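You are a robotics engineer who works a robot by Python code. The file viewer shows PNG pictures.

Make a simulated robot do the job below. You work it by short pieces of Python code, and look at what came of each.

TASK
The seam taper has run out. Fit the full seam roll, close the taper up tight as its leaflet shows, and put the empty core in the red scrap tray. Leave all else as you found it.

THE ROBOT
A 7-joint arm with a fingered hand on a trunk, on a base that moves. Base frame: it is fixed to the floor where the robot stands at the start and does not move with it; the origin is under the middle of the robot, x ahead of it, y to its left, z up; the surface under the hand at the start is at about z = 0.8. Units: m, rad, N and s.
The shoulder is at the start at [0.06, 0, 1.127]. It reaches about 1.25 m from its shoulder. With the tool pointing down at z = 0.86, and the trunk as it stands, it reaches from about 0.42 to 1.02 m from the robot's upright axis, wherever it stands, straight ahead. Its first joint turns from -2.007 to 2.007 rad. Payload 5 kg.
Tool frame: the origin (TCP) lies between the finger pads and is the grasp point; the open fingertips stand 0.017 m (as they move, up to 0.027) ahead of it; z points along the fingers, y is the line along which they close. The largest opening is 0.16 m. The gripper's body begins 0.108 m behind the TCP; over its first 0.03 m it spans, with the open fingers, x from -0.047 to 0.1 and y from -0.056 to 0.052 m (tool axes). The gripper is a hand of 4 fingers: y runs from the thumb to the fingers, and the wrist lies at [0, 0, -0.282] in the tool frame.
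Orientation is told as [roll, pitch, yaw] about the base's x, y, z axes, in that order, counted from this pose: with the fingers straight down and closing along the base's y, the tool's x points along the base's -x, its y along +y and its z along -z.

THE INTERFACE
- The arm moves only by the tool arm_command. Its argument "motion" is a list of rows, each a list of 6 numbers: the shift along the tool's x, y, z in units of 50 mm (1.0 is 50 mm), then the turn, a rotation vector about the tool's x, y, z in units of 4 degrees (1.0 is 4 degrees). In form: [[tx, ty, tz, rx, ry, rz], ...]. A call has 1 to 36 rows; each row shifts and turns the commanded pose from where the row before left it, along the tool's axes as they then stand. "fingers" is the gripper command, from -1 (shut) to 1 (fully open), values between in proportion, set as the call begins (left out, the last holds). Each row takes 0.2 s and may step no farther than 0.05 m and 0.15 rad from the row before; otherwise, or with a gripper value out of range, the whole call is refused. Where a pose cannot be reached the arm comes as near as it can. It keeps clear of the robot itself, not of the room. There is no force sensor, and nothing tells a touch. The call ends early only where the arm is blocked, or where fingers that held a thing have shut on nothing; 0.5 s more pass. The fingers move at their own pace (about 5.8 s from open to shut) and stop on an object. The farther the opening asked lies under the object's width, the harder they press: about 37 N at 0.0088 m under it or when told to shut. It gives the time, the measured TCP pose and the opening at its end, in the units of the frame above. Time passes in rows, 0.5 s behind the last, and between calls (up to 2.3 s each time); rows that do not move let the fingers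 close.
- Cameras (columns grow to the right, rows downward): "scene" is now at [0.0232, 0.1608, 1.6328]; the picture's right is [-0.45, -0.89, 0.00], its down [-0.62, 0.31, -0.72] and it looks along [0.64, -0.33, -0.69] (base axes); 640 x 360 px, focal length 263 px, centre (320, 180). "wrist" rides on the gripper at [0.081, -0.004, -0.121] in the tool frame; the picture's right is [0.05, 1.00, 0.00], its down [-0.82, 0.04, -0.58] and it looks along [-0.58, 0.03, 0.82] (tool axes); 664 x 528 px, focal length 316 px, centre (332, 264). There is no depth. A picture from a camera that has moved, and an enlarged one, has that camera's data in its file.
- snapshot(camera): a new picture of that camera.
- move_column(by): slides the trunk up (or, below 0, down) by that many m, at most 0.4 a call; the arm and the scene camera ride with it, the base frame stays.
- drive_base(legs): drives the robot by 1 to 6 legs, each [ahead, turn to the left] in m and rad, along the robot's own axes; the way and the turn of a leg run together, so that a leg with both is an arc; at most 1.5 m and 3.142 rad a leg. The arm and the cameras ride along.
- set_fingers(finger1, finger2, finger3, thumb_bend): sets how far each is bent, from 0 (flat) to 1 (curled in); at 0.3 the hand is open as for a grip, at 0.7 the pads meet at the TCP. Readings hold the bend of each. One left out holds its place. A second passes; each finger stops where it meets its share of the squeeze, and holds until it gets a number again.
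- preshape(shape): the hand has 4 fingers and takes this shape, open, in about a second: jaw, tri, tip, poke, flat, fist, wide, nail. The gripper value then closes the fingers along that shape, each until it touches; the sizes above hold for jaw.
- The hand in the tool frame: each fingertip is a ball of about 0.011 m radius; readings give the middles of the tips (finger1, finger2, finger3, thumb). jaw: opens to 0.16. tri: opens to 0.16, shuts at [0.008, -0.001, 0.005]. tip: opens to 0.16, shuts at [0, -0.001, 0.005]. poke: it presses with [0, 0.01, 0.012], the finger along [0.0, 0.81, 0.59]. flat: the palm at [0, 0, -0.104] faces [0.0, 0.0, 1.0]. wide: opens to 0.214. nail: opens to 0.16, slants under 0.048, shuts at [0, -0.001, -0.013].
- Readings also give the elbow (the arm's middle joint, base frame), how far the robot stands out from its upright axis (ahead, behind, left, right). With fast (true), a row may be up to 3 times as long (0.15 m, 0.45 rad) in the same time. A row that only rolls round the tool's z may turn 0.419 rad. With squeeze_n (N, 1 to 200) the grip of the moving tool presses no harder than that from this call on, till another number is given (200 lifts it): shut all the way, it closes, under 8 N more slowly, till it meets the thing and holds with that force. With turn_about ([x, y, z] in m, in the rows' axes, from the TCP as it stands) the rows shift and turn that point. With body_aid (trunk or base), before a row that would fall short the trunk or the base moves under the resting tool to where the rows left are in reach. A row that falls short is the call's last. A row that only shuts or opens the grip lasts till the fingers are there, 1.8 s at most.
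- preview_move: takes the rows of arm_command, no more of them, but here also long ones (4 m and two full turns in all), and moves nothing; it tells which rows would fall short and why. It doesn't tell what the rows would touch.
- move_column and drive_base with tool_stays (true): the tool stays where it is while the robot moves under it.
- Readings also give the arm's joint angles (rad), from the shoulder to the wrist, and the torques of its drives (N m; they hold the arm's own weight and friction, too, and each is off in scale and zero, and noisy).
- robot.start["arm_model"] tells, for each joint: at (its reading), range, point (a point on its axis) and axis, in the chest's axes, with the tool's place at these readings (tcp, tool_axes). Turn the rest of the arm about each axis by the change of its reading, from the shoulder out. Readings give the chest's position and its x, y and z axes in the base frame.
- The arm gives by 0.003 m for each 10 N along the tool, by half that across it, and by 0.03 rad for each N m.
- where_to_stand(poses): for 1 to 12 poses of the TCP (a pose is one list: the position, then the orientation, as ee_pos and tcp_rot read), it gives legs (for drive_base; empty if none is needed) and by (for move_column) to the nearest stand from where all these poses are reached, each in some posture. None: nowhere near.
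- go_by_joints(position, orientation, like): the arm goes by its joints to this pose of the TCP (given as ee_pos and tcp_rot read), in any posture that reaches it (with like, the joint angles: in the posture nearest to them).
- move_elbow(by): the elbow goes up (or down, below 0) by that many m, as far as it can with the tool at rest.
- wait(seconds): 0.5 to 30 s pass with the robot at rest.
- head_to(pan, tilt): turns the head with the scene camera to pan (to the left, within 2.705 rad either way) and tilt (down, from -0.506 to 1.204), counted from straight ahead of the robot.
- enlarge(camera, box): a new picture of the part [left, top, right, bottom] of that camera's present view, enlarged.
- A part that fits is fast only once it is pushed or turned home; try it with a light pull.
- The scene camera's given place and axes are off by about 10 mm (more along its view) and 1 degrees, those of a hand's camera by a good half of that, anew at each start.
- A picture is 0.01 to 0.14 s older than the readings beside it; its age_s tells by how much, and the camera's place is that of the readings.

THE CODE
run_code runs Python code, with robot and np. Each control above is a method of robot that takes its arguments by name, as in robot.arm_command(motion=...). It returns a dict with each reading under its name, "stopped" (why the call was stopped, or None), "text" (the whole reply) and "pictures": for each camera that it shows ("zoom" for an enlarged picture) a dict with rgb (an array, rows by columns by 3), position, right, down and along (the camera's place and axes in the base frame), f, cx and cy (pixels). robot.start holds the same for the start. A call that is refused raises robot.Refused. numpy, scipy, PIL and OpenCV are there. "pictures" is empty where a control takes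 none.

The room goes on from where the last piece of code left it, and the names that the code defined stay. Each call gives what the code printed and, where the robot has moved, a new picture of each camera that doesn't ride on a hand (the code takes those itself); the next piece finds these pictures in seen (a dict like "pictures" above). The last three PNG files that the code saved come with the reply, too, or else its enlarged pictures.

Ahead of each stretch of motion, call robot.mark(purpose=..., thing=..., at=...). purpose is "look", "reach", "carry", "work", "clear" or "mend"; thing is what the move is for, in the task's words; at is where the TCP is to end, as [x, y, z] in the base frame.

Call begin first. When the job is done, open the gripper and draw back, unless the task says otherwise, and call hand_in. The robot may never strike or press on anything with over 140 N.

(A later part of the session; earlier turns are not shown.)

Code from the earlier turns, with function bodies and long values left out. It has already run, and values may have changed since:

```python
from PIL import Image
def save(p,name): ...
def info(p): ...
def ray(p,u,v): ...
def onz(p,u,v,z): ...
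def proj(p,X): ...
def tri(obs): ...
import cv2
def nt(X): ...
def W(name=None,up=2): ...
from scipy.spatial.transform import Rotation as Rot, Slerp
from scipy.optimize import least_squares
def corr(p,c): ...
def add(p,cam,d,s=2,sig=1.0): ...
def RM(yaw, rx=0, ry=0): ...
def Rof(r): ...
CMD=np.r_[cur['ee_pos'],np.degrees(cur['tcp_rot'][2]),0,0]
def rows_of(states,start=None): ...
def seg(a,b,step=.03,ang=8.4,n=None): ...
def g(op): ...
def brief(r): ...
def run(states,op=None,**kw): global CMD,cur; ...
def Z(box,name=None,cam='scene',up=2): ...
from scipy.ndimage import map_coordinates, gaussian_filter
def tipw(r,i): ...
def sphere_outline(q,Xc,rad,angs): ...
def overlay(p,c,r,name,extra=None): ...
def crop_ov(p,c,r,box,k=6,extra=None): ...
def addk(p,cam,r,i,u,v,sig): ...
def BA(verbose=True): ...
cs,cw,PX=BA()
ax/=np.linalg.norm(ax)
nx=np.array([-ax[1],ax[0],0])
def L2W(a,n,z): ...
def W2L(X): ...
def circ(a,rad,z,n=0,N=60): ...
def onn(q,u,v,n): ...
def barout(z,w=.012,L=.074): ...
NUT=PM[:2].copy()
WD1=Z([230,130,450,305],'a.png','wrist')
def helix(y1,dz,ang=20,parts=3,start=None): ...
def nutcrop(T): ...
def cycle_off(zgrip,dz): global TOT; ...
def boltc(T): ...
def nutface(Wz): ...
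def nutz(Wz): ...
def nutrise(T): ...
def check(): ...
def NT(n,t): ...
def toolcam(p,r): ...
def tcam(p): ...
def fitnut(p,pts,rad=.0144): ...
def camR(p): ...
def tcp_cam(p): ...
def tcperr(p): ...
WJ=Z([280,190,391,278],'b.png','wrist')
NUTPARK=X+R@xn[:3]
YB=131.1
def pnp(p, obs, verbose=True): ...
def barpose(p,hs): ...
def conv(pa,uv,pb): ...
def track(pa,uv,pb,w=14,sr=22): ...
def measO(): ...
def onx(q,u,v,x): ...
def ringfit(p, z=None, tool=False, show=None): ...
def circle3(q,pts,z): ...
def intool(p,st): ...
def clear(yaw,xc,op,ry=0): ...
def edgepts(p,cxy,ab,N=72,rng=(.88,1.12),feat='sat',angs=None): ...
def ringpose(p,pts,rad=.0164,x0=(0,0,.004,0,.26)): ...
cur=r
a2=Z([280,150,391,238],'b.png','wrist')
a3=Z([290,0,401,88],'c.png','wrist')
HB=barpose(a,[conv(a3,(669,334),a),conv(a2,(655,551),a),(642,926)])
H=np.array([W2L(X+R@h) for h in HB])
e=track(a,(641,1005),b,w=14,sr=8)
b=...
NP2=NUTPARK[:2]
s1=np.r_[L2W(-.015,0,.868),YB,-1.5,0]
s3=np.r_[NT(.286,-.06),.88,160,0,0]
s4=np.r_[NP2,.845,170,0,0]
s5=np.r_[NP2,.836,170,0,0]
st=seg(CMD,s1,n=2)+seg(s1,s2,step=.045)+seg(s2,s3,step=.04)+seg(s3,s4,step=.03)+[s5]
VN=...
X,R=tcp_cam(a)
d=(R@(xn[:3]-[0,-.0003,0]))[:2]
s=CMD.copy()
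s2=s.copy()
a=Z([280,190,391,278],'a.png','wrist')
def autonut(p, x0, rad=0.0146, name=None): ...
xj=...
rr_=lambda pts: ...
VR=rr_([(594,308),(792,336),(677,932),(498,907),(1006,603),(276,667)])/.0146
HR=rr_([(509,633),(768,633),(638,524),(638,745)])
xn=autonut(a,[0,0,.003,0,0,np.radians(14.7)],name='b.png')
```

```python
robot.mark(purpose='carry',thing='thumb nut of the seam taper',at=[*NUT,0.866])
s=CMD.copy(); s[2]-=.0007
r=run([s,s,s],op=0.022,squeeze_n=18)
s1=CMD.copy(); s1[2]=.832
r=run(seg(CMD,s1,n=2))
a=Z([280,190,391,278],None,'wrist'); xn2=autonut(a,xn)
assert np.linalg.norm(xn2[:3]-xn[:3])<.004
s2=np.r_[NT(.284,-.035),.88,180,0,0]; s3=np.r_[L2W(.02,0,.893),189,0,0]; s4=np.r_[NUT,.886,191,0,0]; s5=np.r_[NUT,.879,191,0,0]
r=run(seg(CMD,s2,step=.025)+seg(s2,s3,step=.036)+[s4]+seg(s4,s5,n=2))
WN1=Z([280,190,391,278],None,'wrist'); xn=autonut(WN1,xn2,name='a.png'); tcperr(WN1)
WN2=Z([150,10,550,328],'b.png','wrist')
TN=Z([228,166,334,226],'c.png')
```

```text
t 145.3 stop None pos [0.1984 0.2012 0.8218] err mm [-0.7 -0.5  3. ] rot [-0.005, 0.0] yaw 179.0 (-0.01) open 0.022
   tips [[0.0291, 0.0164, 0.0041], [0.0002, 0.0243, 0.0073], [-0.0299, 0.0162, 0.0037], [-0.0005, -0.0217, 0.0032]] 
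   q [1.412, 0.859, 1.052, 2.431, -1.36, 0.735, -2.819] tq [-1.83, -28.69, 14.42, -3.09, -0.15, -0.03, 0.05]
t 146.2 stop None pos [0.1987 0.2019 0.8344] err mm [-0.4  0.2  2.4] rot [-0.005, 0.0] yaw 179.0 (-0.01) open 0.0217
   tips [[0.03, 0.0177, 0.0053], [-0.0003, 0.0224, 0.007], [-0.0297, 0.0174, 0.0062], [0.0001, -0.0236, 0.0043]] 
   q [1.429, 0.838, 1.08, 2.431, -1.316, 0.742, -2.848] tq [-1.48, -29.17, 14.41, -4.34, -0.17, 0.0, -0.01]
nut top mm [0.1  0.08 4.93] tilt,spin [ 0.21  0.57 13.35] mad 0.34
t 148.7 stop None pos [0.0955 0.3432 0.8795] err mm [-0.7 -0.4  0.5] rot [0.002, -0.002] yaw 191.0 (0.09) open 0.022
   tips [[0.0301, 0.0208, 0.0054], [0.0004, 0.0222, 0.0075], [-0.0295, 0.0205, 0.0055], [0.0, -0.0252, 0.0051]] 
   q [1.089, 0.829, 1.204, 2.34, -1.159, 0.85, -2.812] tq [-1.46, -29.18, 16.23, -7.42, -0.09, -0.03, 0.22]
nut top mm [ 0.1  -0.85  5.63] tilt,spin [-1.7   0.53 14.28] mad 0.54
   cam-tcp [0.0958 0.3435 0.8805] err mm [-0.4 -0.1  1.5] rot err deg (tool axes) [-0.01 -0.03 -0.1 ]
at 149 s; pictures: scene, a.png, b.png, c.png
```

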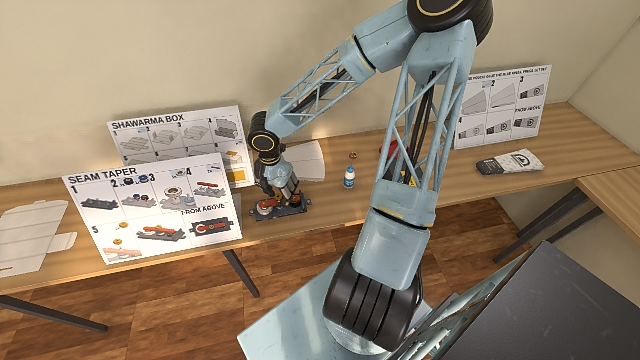

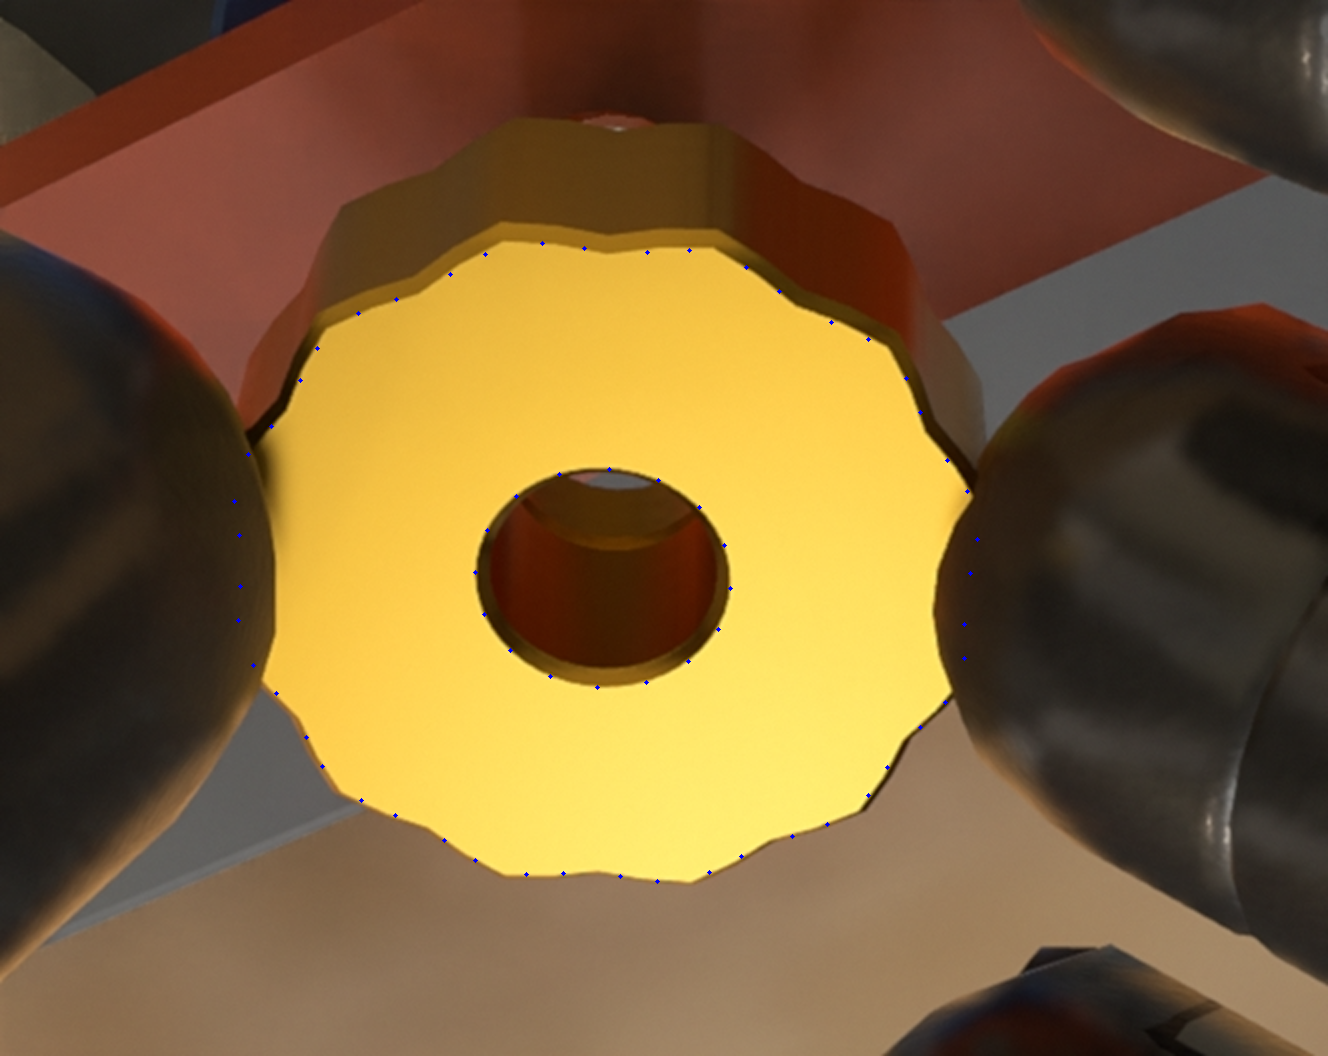

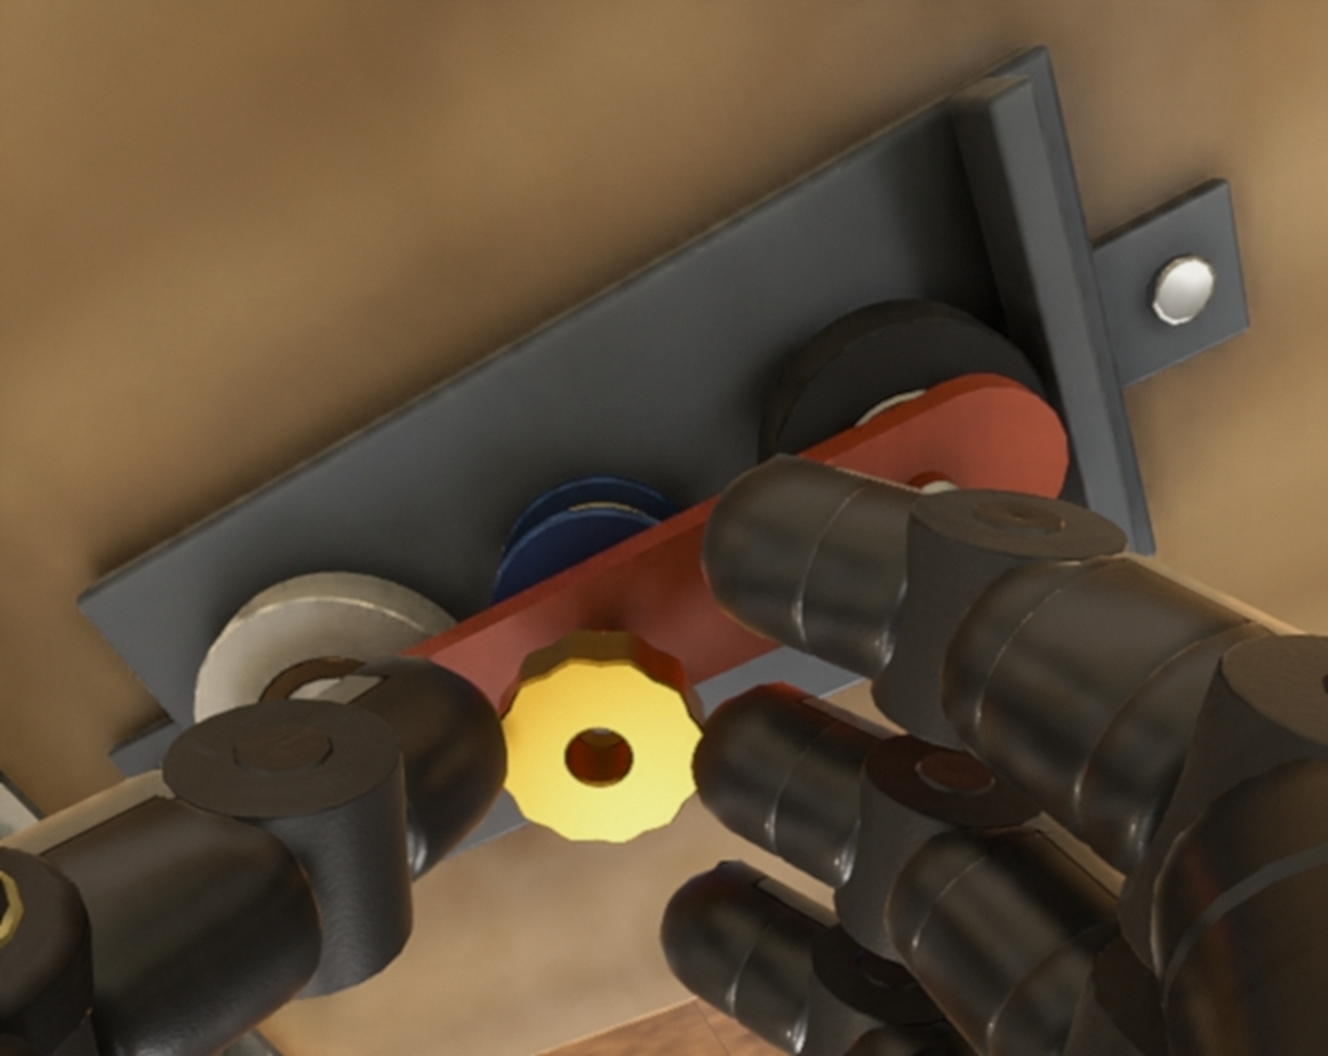

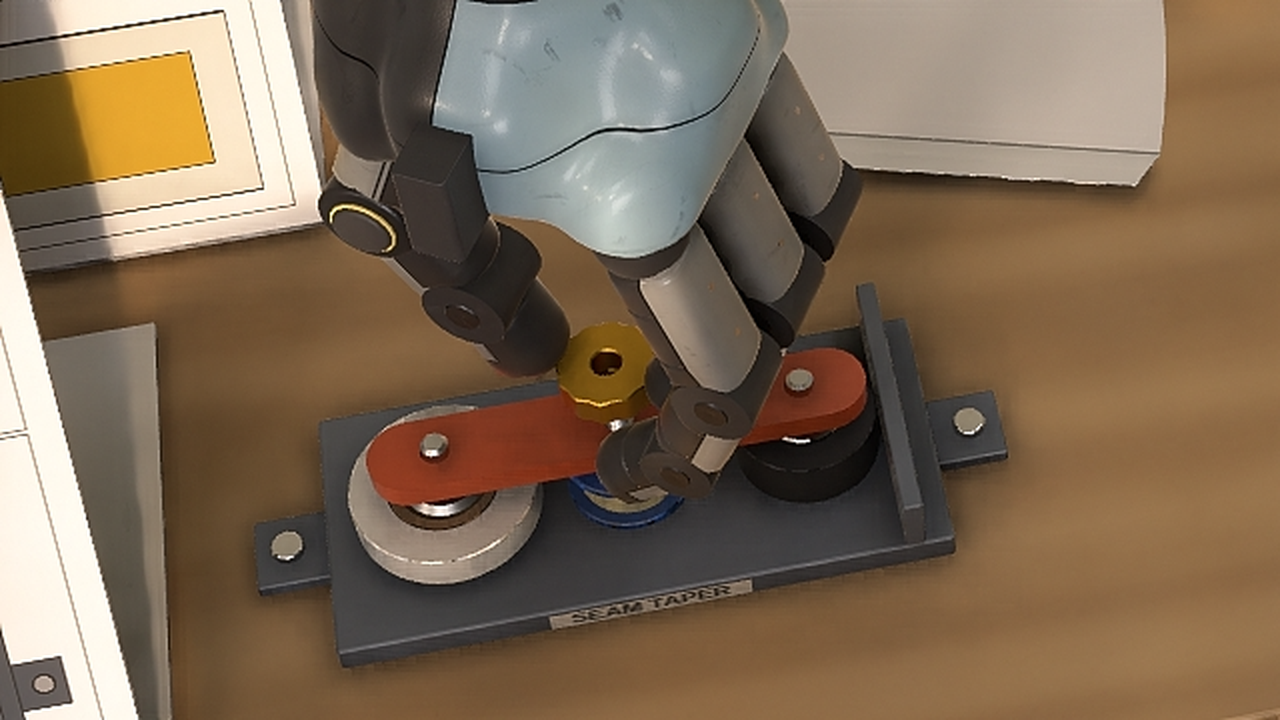

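```python
refN=dict(c1=(78,604),c4=(1045,50),boltR=(1184,289),c3=(1155,552))
X,R=pnp(WN2,refN)
xm=fitnut(WN1,{-1:(505,241),0:(714,249),1:(887,346),4:(861,810),5:(692,882),6:(505,875),7:(340,793),10:(328,328)},rad=.0146)
for x_ in(xn,xm):
    top=X+R@x_[:3]; nv=R@Rot.from_rotvec([x_[3],x_[4],0]).apply([0,0,1]); print('top',W2L(top),'bottom',W2L(top+nv*.015))
qt_=corr(TN,cs); off=np.mean([np.array(uv)/2-proj(qt_,PX[k]) for k,uv in dict(pinL=(433.5,444),pinR=(799,379),boltL=(288,545),boltR=(969,421)).items()],0); print(off)
qw=tcam(WN1); qw=dict(qw,position=X+R@qw['position'],right=R@qw['right'],down=R@qw['down'],along=R@qw['along'])
uw=proj(tcam(WN1),xn[:3]); Y,e=tri([(qw,*uw),(qt_,606/2-off[0],362/2-off[1])]); print(W2L(Y),e)
```

```text
pnp tcp [0.0957 0.3431 0.8795] local [ 0.0001 -0.0006  0.8795] err mm [-0.4 -0.5  0.5] rot [-0.04 -0.02 -0.03] res [ 0.4 -0.9  0.1 -0.8 -0.1  1.4 -0.2  0.2]
top centre mm [-0.3801 -0.8106  6.4586] tilt x,y, spin deg [-1.4356  0.128  13.1816] rms 0.5272118620691086
top [-0.0006 -0.0001  0.8739] bottom [-0.0001 -0.0003  0.8589]
top [-0.0008 -0.0006  0.8731] bottom [-0.0005 -0.0007  0.8581]
[-0.5326 -0.5149]
[-0.0006 -0.0006  0.873 ] [array([ 3.1, -1.1]), array([-0.4, -0. ])]
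at 149 s; pictures: none, as the robot has not moved
```

```python
s=CMD.copy(); s[:3]+=ax*.0003+nx*.0003+[0,0,-.0007]; s2=s.copy(); s2[2]=.8735
r=run([s]+seg(s,s2,step=.0016))
def nutstate(name='a.png'):
    global xn
    p=Z([280,190,391,278],None,'wrist'); xn=autonut(p,xn,name=name); X=tcperr(p); R=tcp_cam(p)[1]; print('   nut top',W2L(X+R@xn[:3])); return X
x_prev=xn.copy(); X=nutstate()
if X[2]-CMD[2]<.0025 and np.degrees(np.abs(xn[3:5]-x_prev[3:5]).max())<3 and xn[2]>.0035:
    s=CMD.copy(); s[2]=.8678
    r=run(seg(CMD,s,step=.002)); X=nutstate('b.png')
TN=Z([228,166,334,226],'c.png')
```

```text
t 149.7 stop None pos [0.0973 0.3445 0.8748] err mm [0.7 1.  1.3] rot [0.002, -0.002] yaw 191.0 (0.09) open 0.022
   tips [[0.0301, 0.0208, 0.0054], [0.0004, 0.0222, 0.0075], [-0.0295, 0.0205, 0.0055], [0.0, -0.0252, 0.0051]] 
   q [1.084, 0.834, 1.194, 2.339, -1.169, 0.845, -2.805] tq [-2.55, -29.87, 16.49, -7.64, -0.35, 0.01, 0.13]
nut top mm [ 0.02 -0.84  5.76] tilt,spin [-1.54  0.54 14.65] mad 0.67
   cam-tcp [0.0971 0.3434 0.8757] err mm [ 0.5 -0.1  2.2] rot err deg (tool axes) [-0.01 -0.03 -0.11]
   nut top [0.     0.001  0.8699]
t 150.6 stop None pos [0.0973 0.3438 0.8687] err mm [0.7 0.3 0.9] rot [0.002, -0.002] yaw 191.0 (-0.02) open 0.0221
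   tips [[0.0301, 0.0208, 0.0054], [0.0004, 0.0222, 0.0075], [-0.0295, 0.0205, 0.0055], [0.0, -0.0252, 0.0051]] 
   q [1.073, 0.841, 1.176, 2.34, -1.185, 0.838, -2.794] tq [-1.1, -29.93, 17.0, -5.63, -0.23, -0.26, 0.04]
nut top mm [-0.22 -0.75  5.76] tilt,spin [-0.07 -0.32 15.28] mad 1.06
   cam-tcp [0.0966 0.3432 0.8694] err mm [ 0.  -0.3  1.6] rot err deg (tool axes) [-0.02 -0.06  0.01]
   nut top [-0.0002  0.0003  0.8636]
at 151 s; pictures: scene, a.png, b.png, c.png
```

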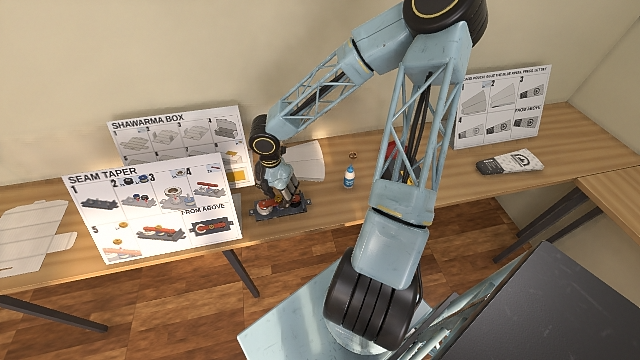

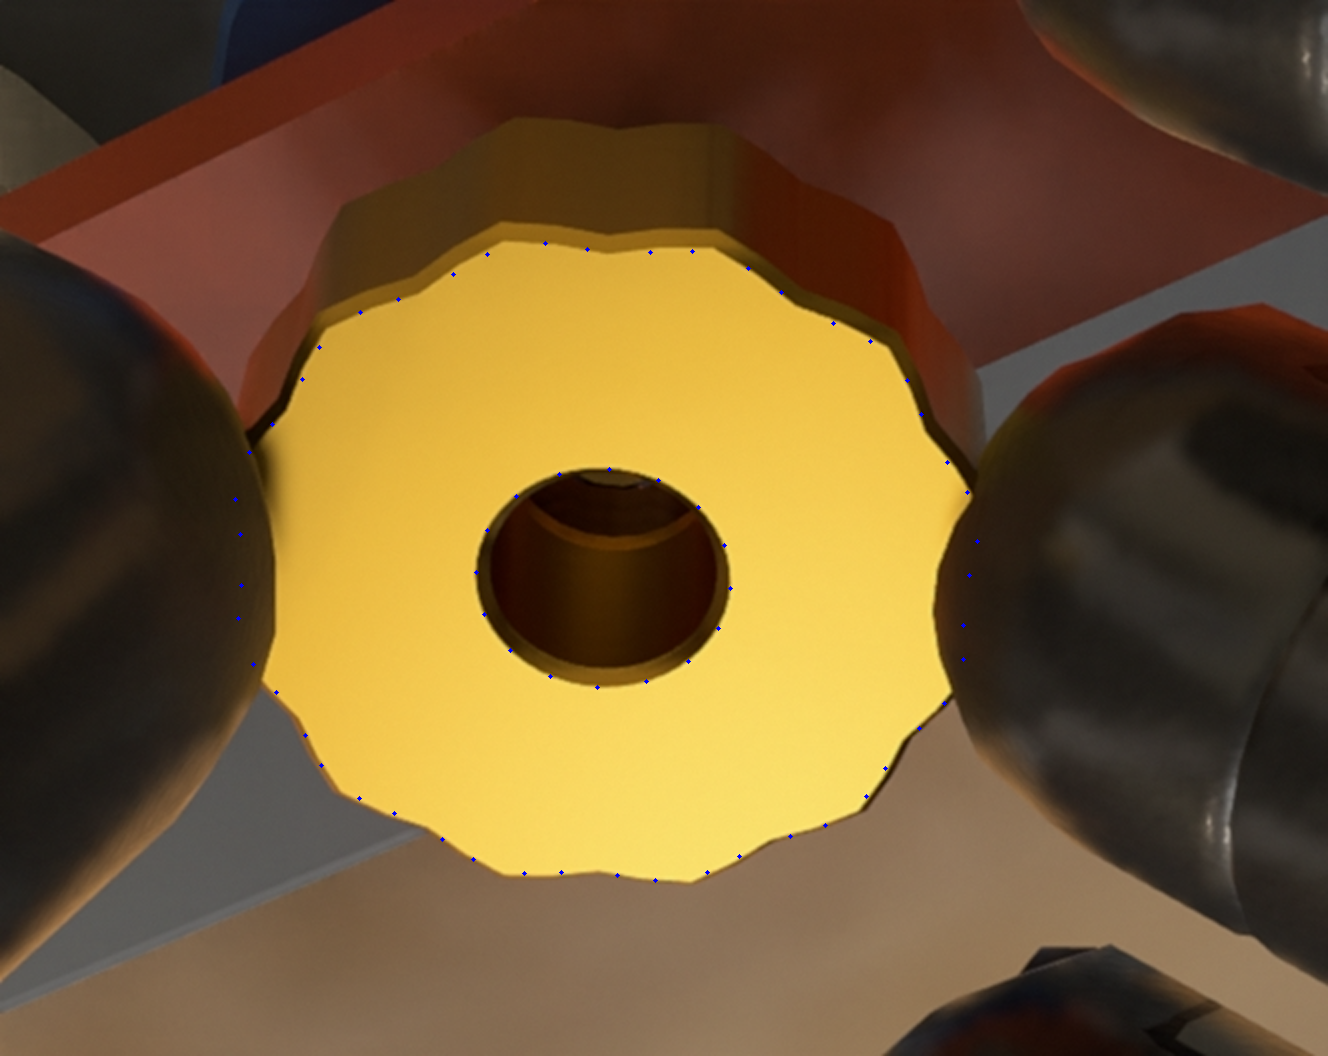

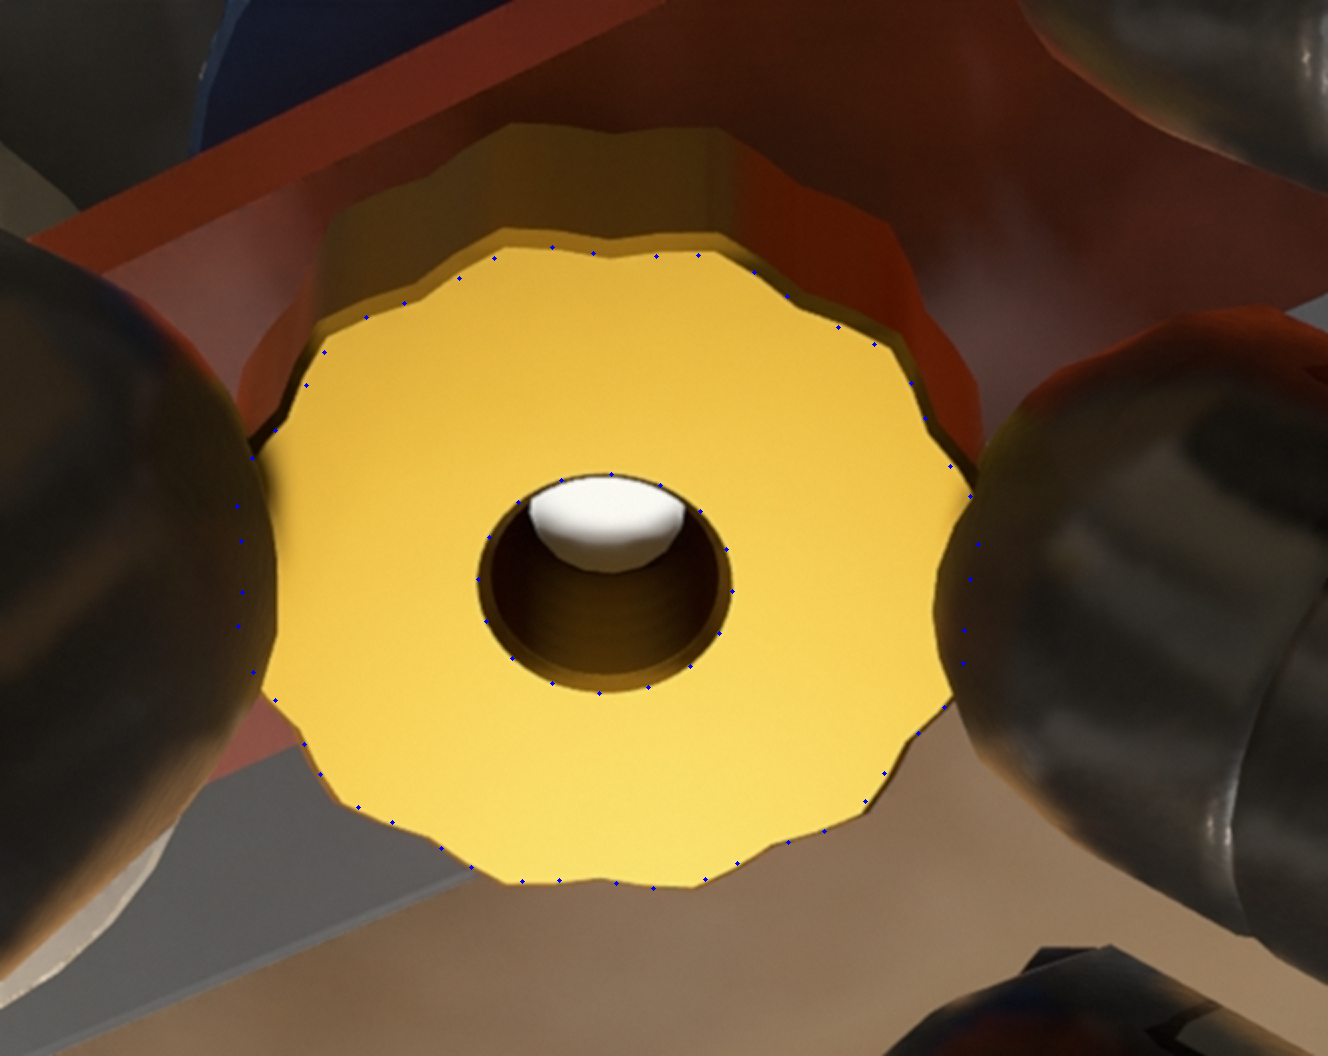

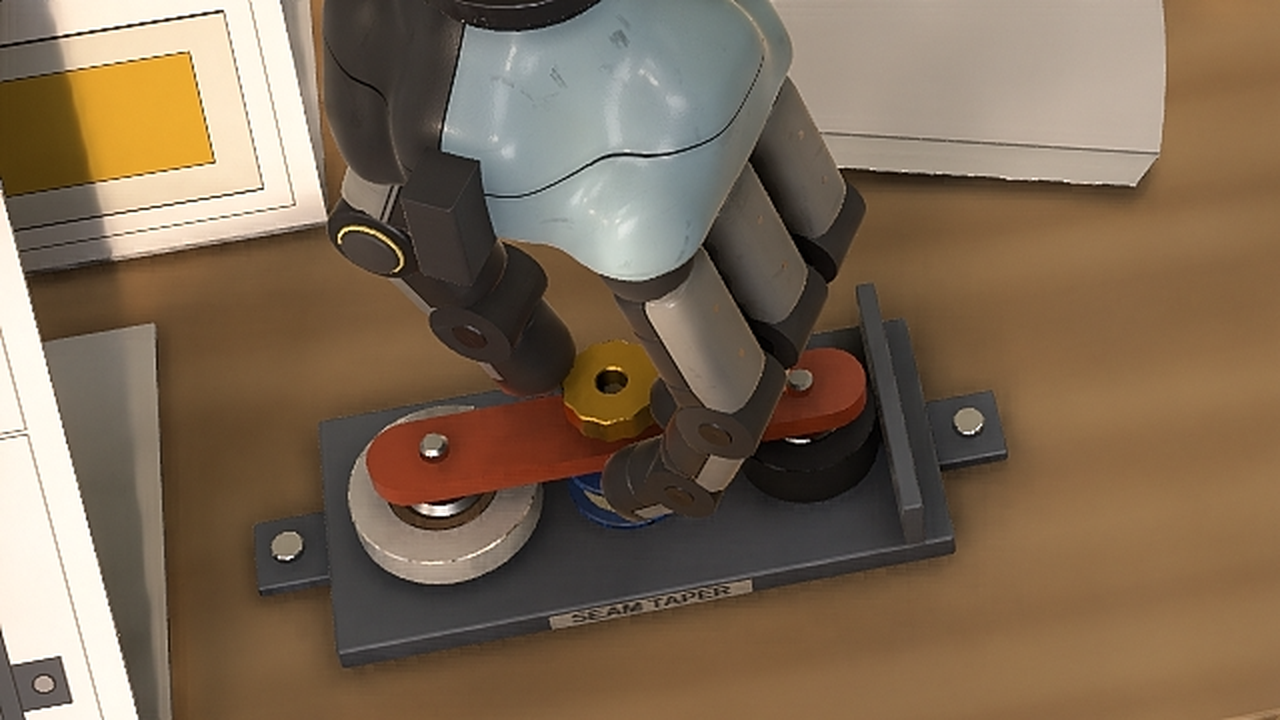

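```python
robot.mark(purpose='work',thing='thumb nut of the seam taper',at=[*NUT,0.8612])
s=CMD.copy(); s[:2]=NUT; s[2]-=.0007; s[3]=166
st=seg(CMD,s)+helix(-199,-.0015,ang=18,parts=3,start=s)
print(len(st),robot.preview_move(motion=rows_of(st))['text'][:150])
r=run(st); TON=390
p=Z([280,190,391,278],'a.png','wrist'); tcperr(p)
```

```text
27 every row is in reach
fingertips at the last pose, as now bent (base frame): [[0.117, 0.314, 0.861], [0.089, 0.323, 0.86], [0.061, 0.334, 0.861], [0.1
t 156.5 stop None pos [0.0947 0.344  0.8682] err mm [-1.5  0.4  2.6] rot [-0.003, -0.004] yaw -199.0 (0.00) open 0.0223
   tips [[0.0301, 0.0208, 0.0054], [-0.0005, 0.0229, 0.0066], [-0.0295, 0.0205, 0.0055], [0.0002, -0.0265, 0.0047]] 
   q [-0.222, 0.454, -0.374, 2.344, 0.433, 0.4, 2.531] tq [-3.06, -29.92, -3.01, -8.34, -0.28, -0.17, 0.01]
   cam-tcp [0.0952 0.3441 0.867 ] err mm [-0.9  0.5  1.4] rot err deg (tool axes) [ 0.19 -0.21 -0.03]
at 156 s; pictures: scene, a.png
```

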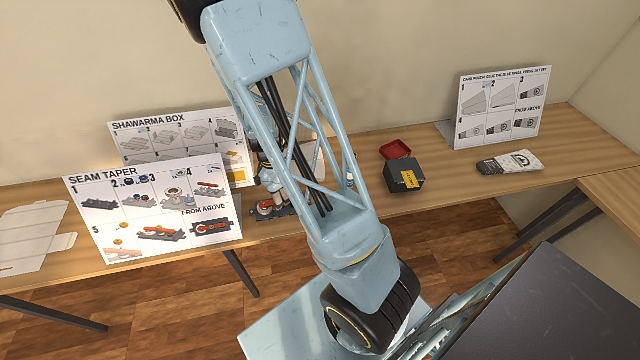

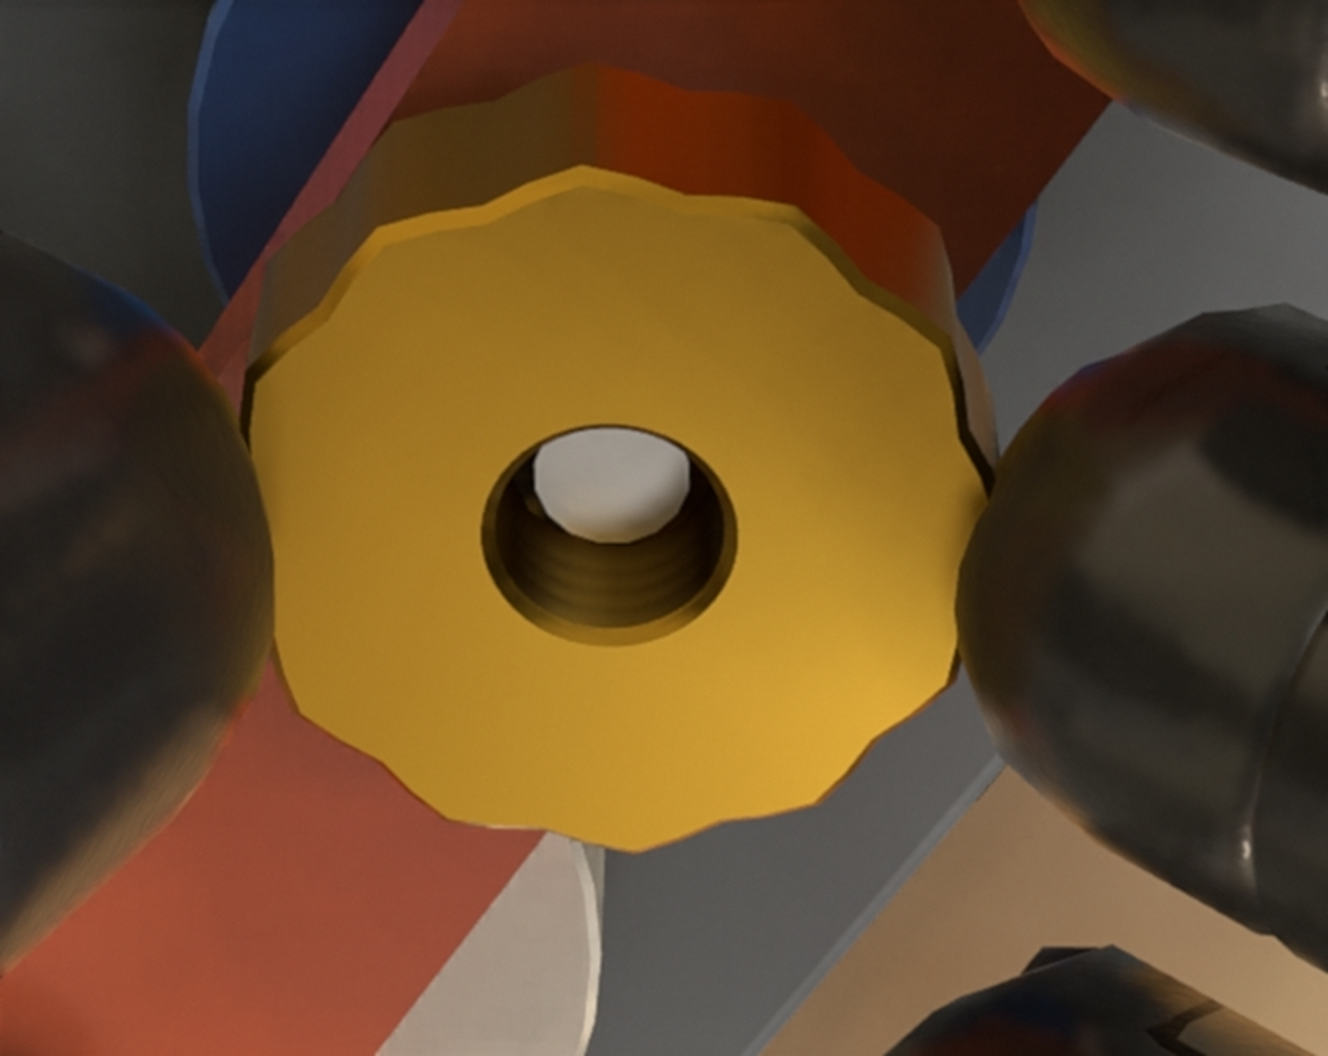

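```python
def cycle_on(zfree,zgrip,dz,yend=-199,sq=200):
    global TON
    s=CMD.copy(); s0=s.copy(); s[2]=zfree
    st=[s0,s]+helix(191,0,ang=23.5,start=s); s=st[-1].copy(); s[2]=zgrip
    run(st+[s],op=0.038)
    assert cur['stopped'] is None
    run([CMD.copy(),CMD.copy()]+helix(yend,dz,ang=20,parts=2),op=0.021,squeeze_n=sq); TON+=191-yend
cycle_on(.8645,.8635,-.0014)
p=Z([280,190,391,278],'a.png','wrist'); tcperr(p)
assert cur['stopped'] is None
cycle_on(.863,.8625,-.0013)
p=Z([280,190,391,278],'b.png','wrist'); tcperr(p)
```

```text
t 162.1 stop None pos [0.0966 0.3428 0.8642] err mm [ 0.4 -0.8  0.7] rot [-0.002, 0.001] yaw 191.0 (0.15) open 0.0387
   tips [[0.0297, 0.0298, 0.006], [-0.0004, 0.0293, 0.0059], [-0.0303, 0.0292, 0.0065], [0.0001, -0.032, 0.003]] 
   q [1.07, 0.855, 1.173, 2.344, -1.21, 0.84, -2.777] tq [-2.15, -30.24, 17.73, -5.99, -0.22, -0.16, 0.04]
t 168.0 stop None pos [0.0954 0.3439 0.8628] err mm [-0.8  0.3  0.7] rot [-0.001, -0.004] yaw -199.0 (-0.46) open 0.0217
   tips [[0.0298, 0.0178, 0.0064], [-0.0007, 0.0219, 0.0076], [-0.0299, 0.0169, 0.0056], [0.0003, -0.0251, 0.0038]] 
   q [-0.211, 0.464, -0.363, 2.34, 0.435, 0.396, 2.536] tq [-3.35, -29.04, -1.7, -8.65, -0.14, 0.05, 0.18]
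   cam-tcp [0.0963 0.3442 0.863 ] err mm [0.1 0.6 0.9] rot err deg (tool axes) [ 0.07 -0.12  0.56]
t 173.6 stop None pos [0.0958 0.343  0.8652] err mm [-0.4 -0.6  2.7] rot [0.001, 0.003] yaw 191.0 (0.26) open 0.0375
   tips [[0.03, 0.0291, 0.0052], [-0.0001, 0.0296, 0.0072], [-0.03, 0.0296, 0.0056], [0.0001, -0.0327, 0.0043]] 
   q [1.07, 0.86, 1.175, 2.344, -1.213, 0.846, -2.773] tq [-2.9, -30.52, 17.48, -4.78, -0.42, -0.27, 0.11]
t 179.5 stop None pos [0.0968 0.3433 0.8616] err mm [ 0.6 -0.3  0.4] rot [-0.002, 0.001] yaw -199.0 (-0.46) open 0.0227
   tips [[0.0298, 0.0189, 0.0054], [0.0002, 0.0232, 0.0067], [-0.0301, 0.0187, 0.005], [-0.0009, -0.025, 0.0045]] 
   q [-0.194, 0.463, -0.342, 2.342, 0.41, 0.386, 2.557] tq [-1.17, -27.23, -4.42, -6.53, -0.41, 0.04, 0.05]
   cam-tcp [0.0972 0.3435 0.8609] err mm [ 1.  -0.1 -0.3] rot err deg (tool axes) [ 0.   -0.05  0.38]
at 179 s; pictures: scene, a.png, b.png
```

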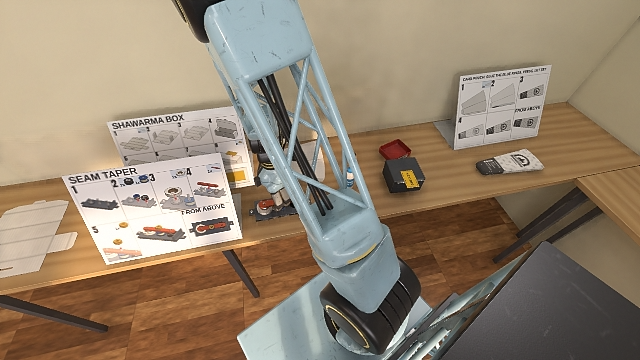

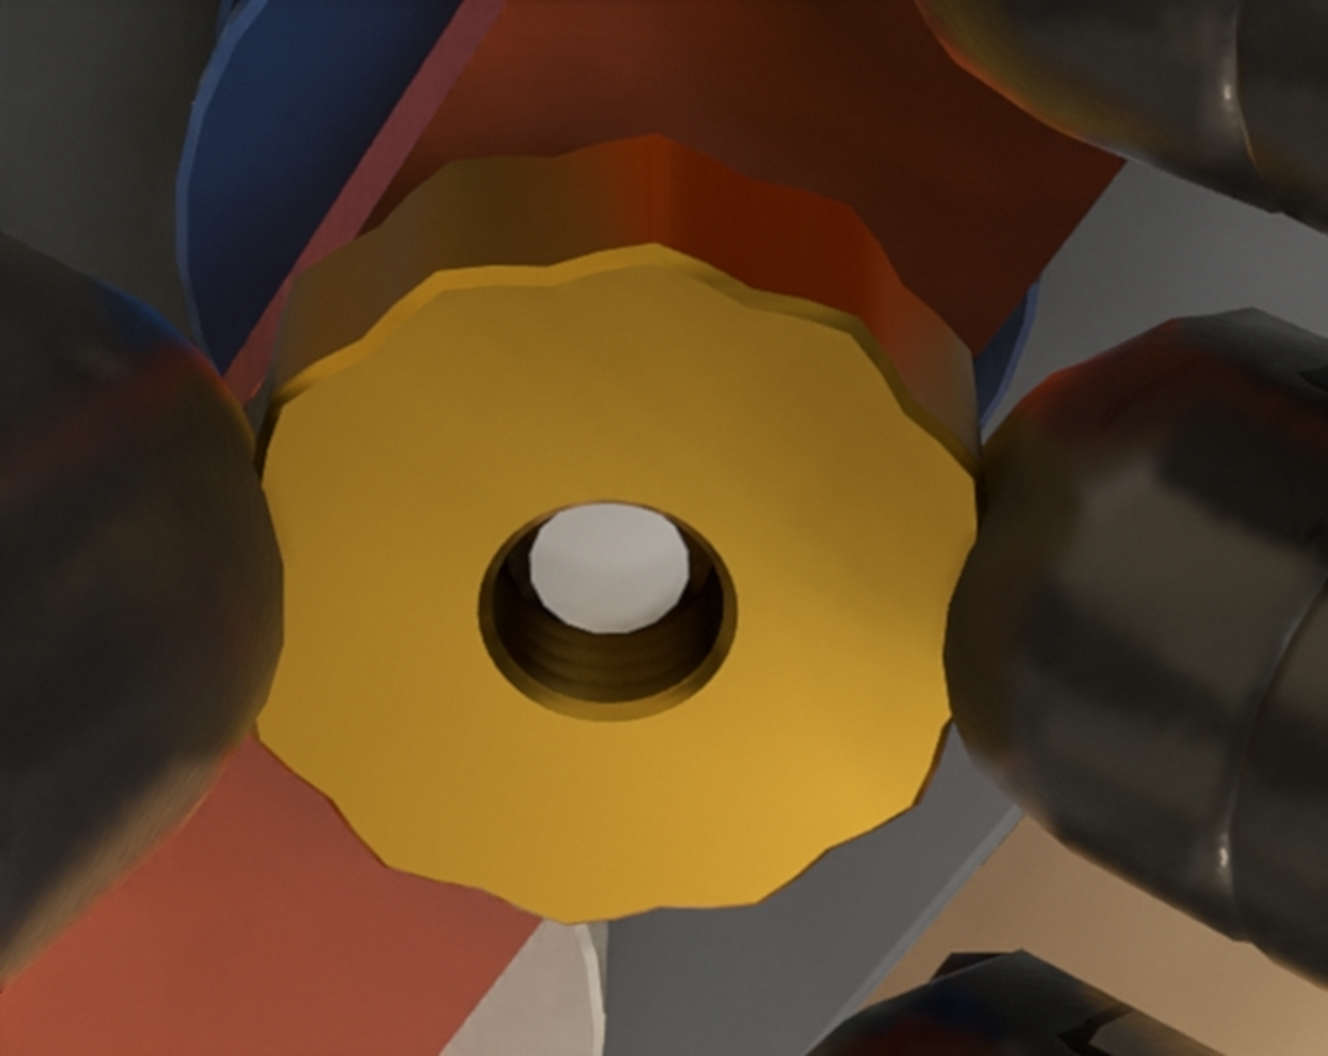

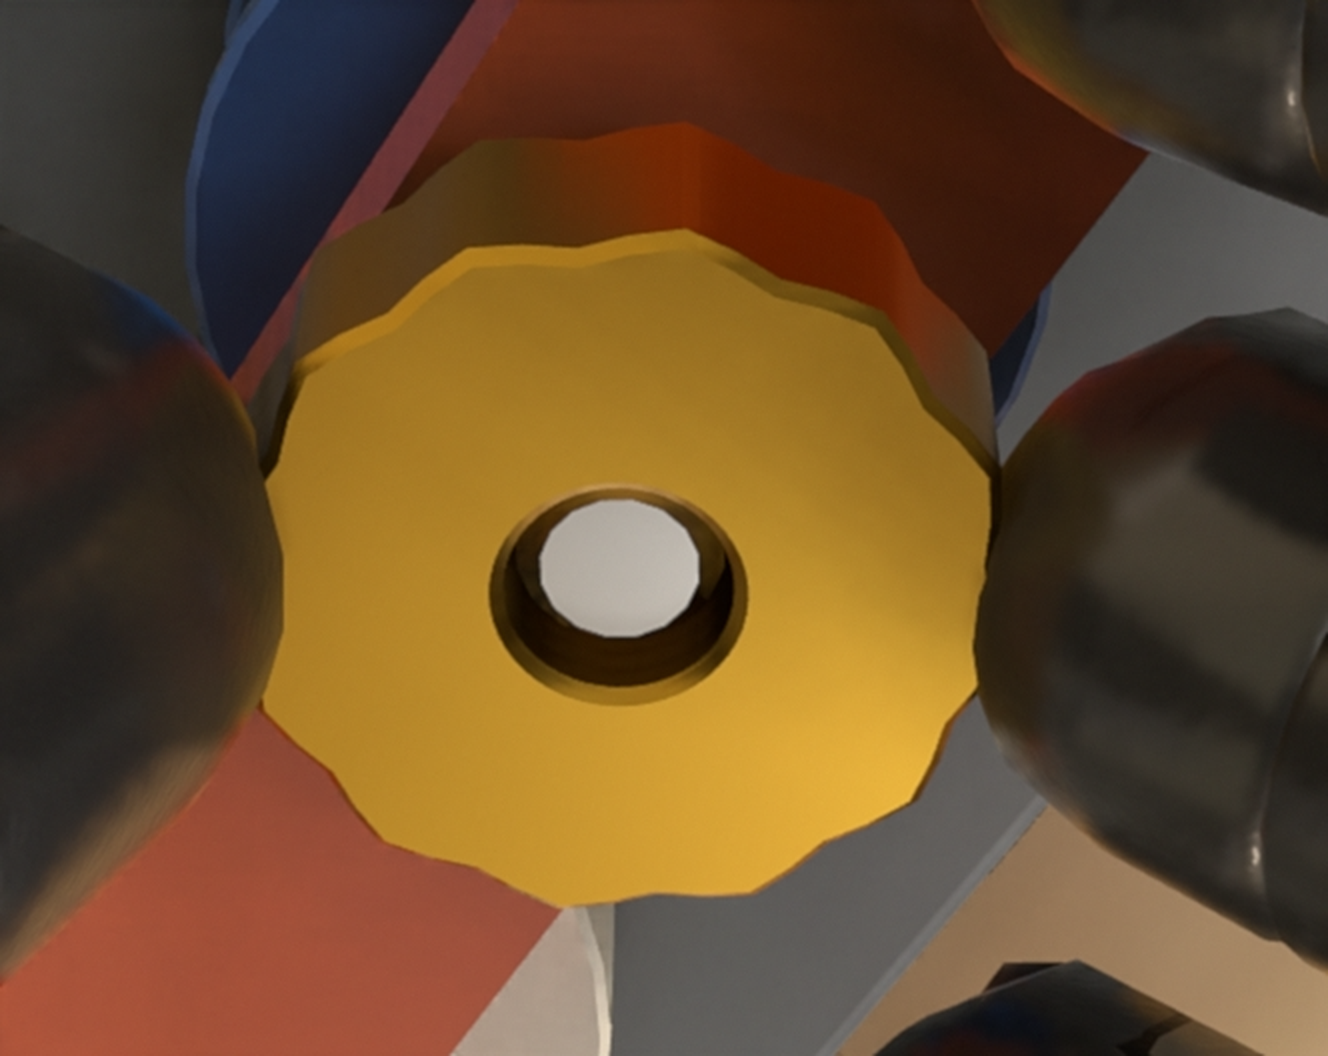

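```python
xd=fitnut(WD1,{-1:(579,503),0:(687,507),5:(661,831),6:(567,826)},rad=.0146); print('original world flute angle',(-169-np.degrees(xd[5]))%30)
def spin(p):
    im=p['rgb'].astype(float); q=tcam(p); c=nutface(p); C_=onz(q,*c,.004); f=gaussian_filter(im[...,0]+im[...,1]-2*im[...,2],.7)
    ts=np.radians(np.arange(125,236,1.)); rs=np.linspace(.0128,.0156,113); out=[]
    for t in ts:
        pp=proj(q,C_+np.c_[rs*np.cos(t),rs*np.sin(t),0*rs]); out.append(rs[np.argmin(np.gradient(map_coordinates(f,[pp[:,1]-.5,pp[:,0]-.5],order=1)))])
    A=np.c_[np.ones(len(ts)),np.cos(ts),np.sin(ts),np.cos(12*ts),np.sin(12*ts)]; k=np.linalg.lstsq(A,out,rcond=None)[0]
    return np.degrees(np.arctan2(k[4],k[3]))/12%30,np.hypot(k[3],k[4])*1e3
print(spin(p),spin(WJ))
def state(name=None):
    p=Z([280,190,391,278],name,'wrist'); sp,amp=spin(p); y=np.degrees(cur['tcp_rot'][2]); print('   spin in hand %.1f (amp %.2f) world %.1f'%(sp,amp,(y-sp)%30)); return sp
cycle_on(.8628,.862,-.0008,yend=-95)
sp0=state('a.png')
for i in range(6):
    s=CMD.copy(); s[3]-=14
    r=run(seg(CMD,s,n=2)); sp=state('b.png'); d=(sp0-sp+8)%30-8; print('   slip',round(d,1)); sp0=sp
    if d>5 or r['stopped']: break
```

```text
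top centre mm [-0.5004  0.478   3.5119] tilt x,y, spin deg [ 0.1262 -0.3027 14.9407] rms 0.27789352311624516
original world flute angle 26.059342293162842
(np.float64(6.082733861485861), np.float64(0.34107244874335974)) (np.float64(5.775857244595215), np.float64(0.35589644523335895))
t 185.0 stop None pos [0.0975 0.3427 0.863 ] err mm [ 1.3 -0.9  1. ] rot [0.0, -0.003] yaw 191.0 (0.09) open 0.0374
   tips [[0.0304, 0.0289, 0.0058], [-0.0007, 0.0305, 0.0065], [-0.0303, 0.0291, 0.0058], [-0.0002, -0.0319, 0.005]] 
   q [1.075, 0.866, 1.18, 2.344, -1.216, 0.85, -2.772] tq [-2.32, -30.21, 17.34, -6.58, -0.29, -0.33, 0.0]
t 189.9 stop None pos [0.0954 0.3437 0.8627] err mm [-0.8  0.1  1.5] rot [-0.006, 0.002] yaw -95.0 (-0.40) open 0.0218
   tips [[0.0298, 0.0178, 0.0051], [-0.0002, 0.0236, 0.0071], [-0.0297, 0.019, 0.0054], [-0.0006, -0.0234, 0.0046]] 
   q [0.216, 0.443, 0.119, 2.34, -0.127, 0.363, 1.251] tq [-1.53, -32.56, 1.29, -12.67, -0.08, -0.72, -0.05]
   spin in hand 21.2 (amp 0.36) world 3.4
t 190.8 stop None pos [0.0954 0.3434 0.8628] err mm [-0.8 -0.2  1.6] rot [-0.002, -0.003] yaw -109.0 (-0.26) open 0.0217
   tips [[0.0307, 0.0192, 0.006], [-0.0002, 0.0236, 0.0071], [-0.031, 0.021, 0.0053], [-0.0003, -0.0242, 0.005]] 
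   q [0.155, 0.442, 0.051, 2.34, -0.051, 0.363, 1.419] tq [-3.53, -29.64, 1.05, -9.14, -0.49, -0.28, 0.1]
   spin in hand 10.6 (amp 0.40) world 0.2
   slip 10.6
at 191 s; pictures: scene, a.png, b.png
```

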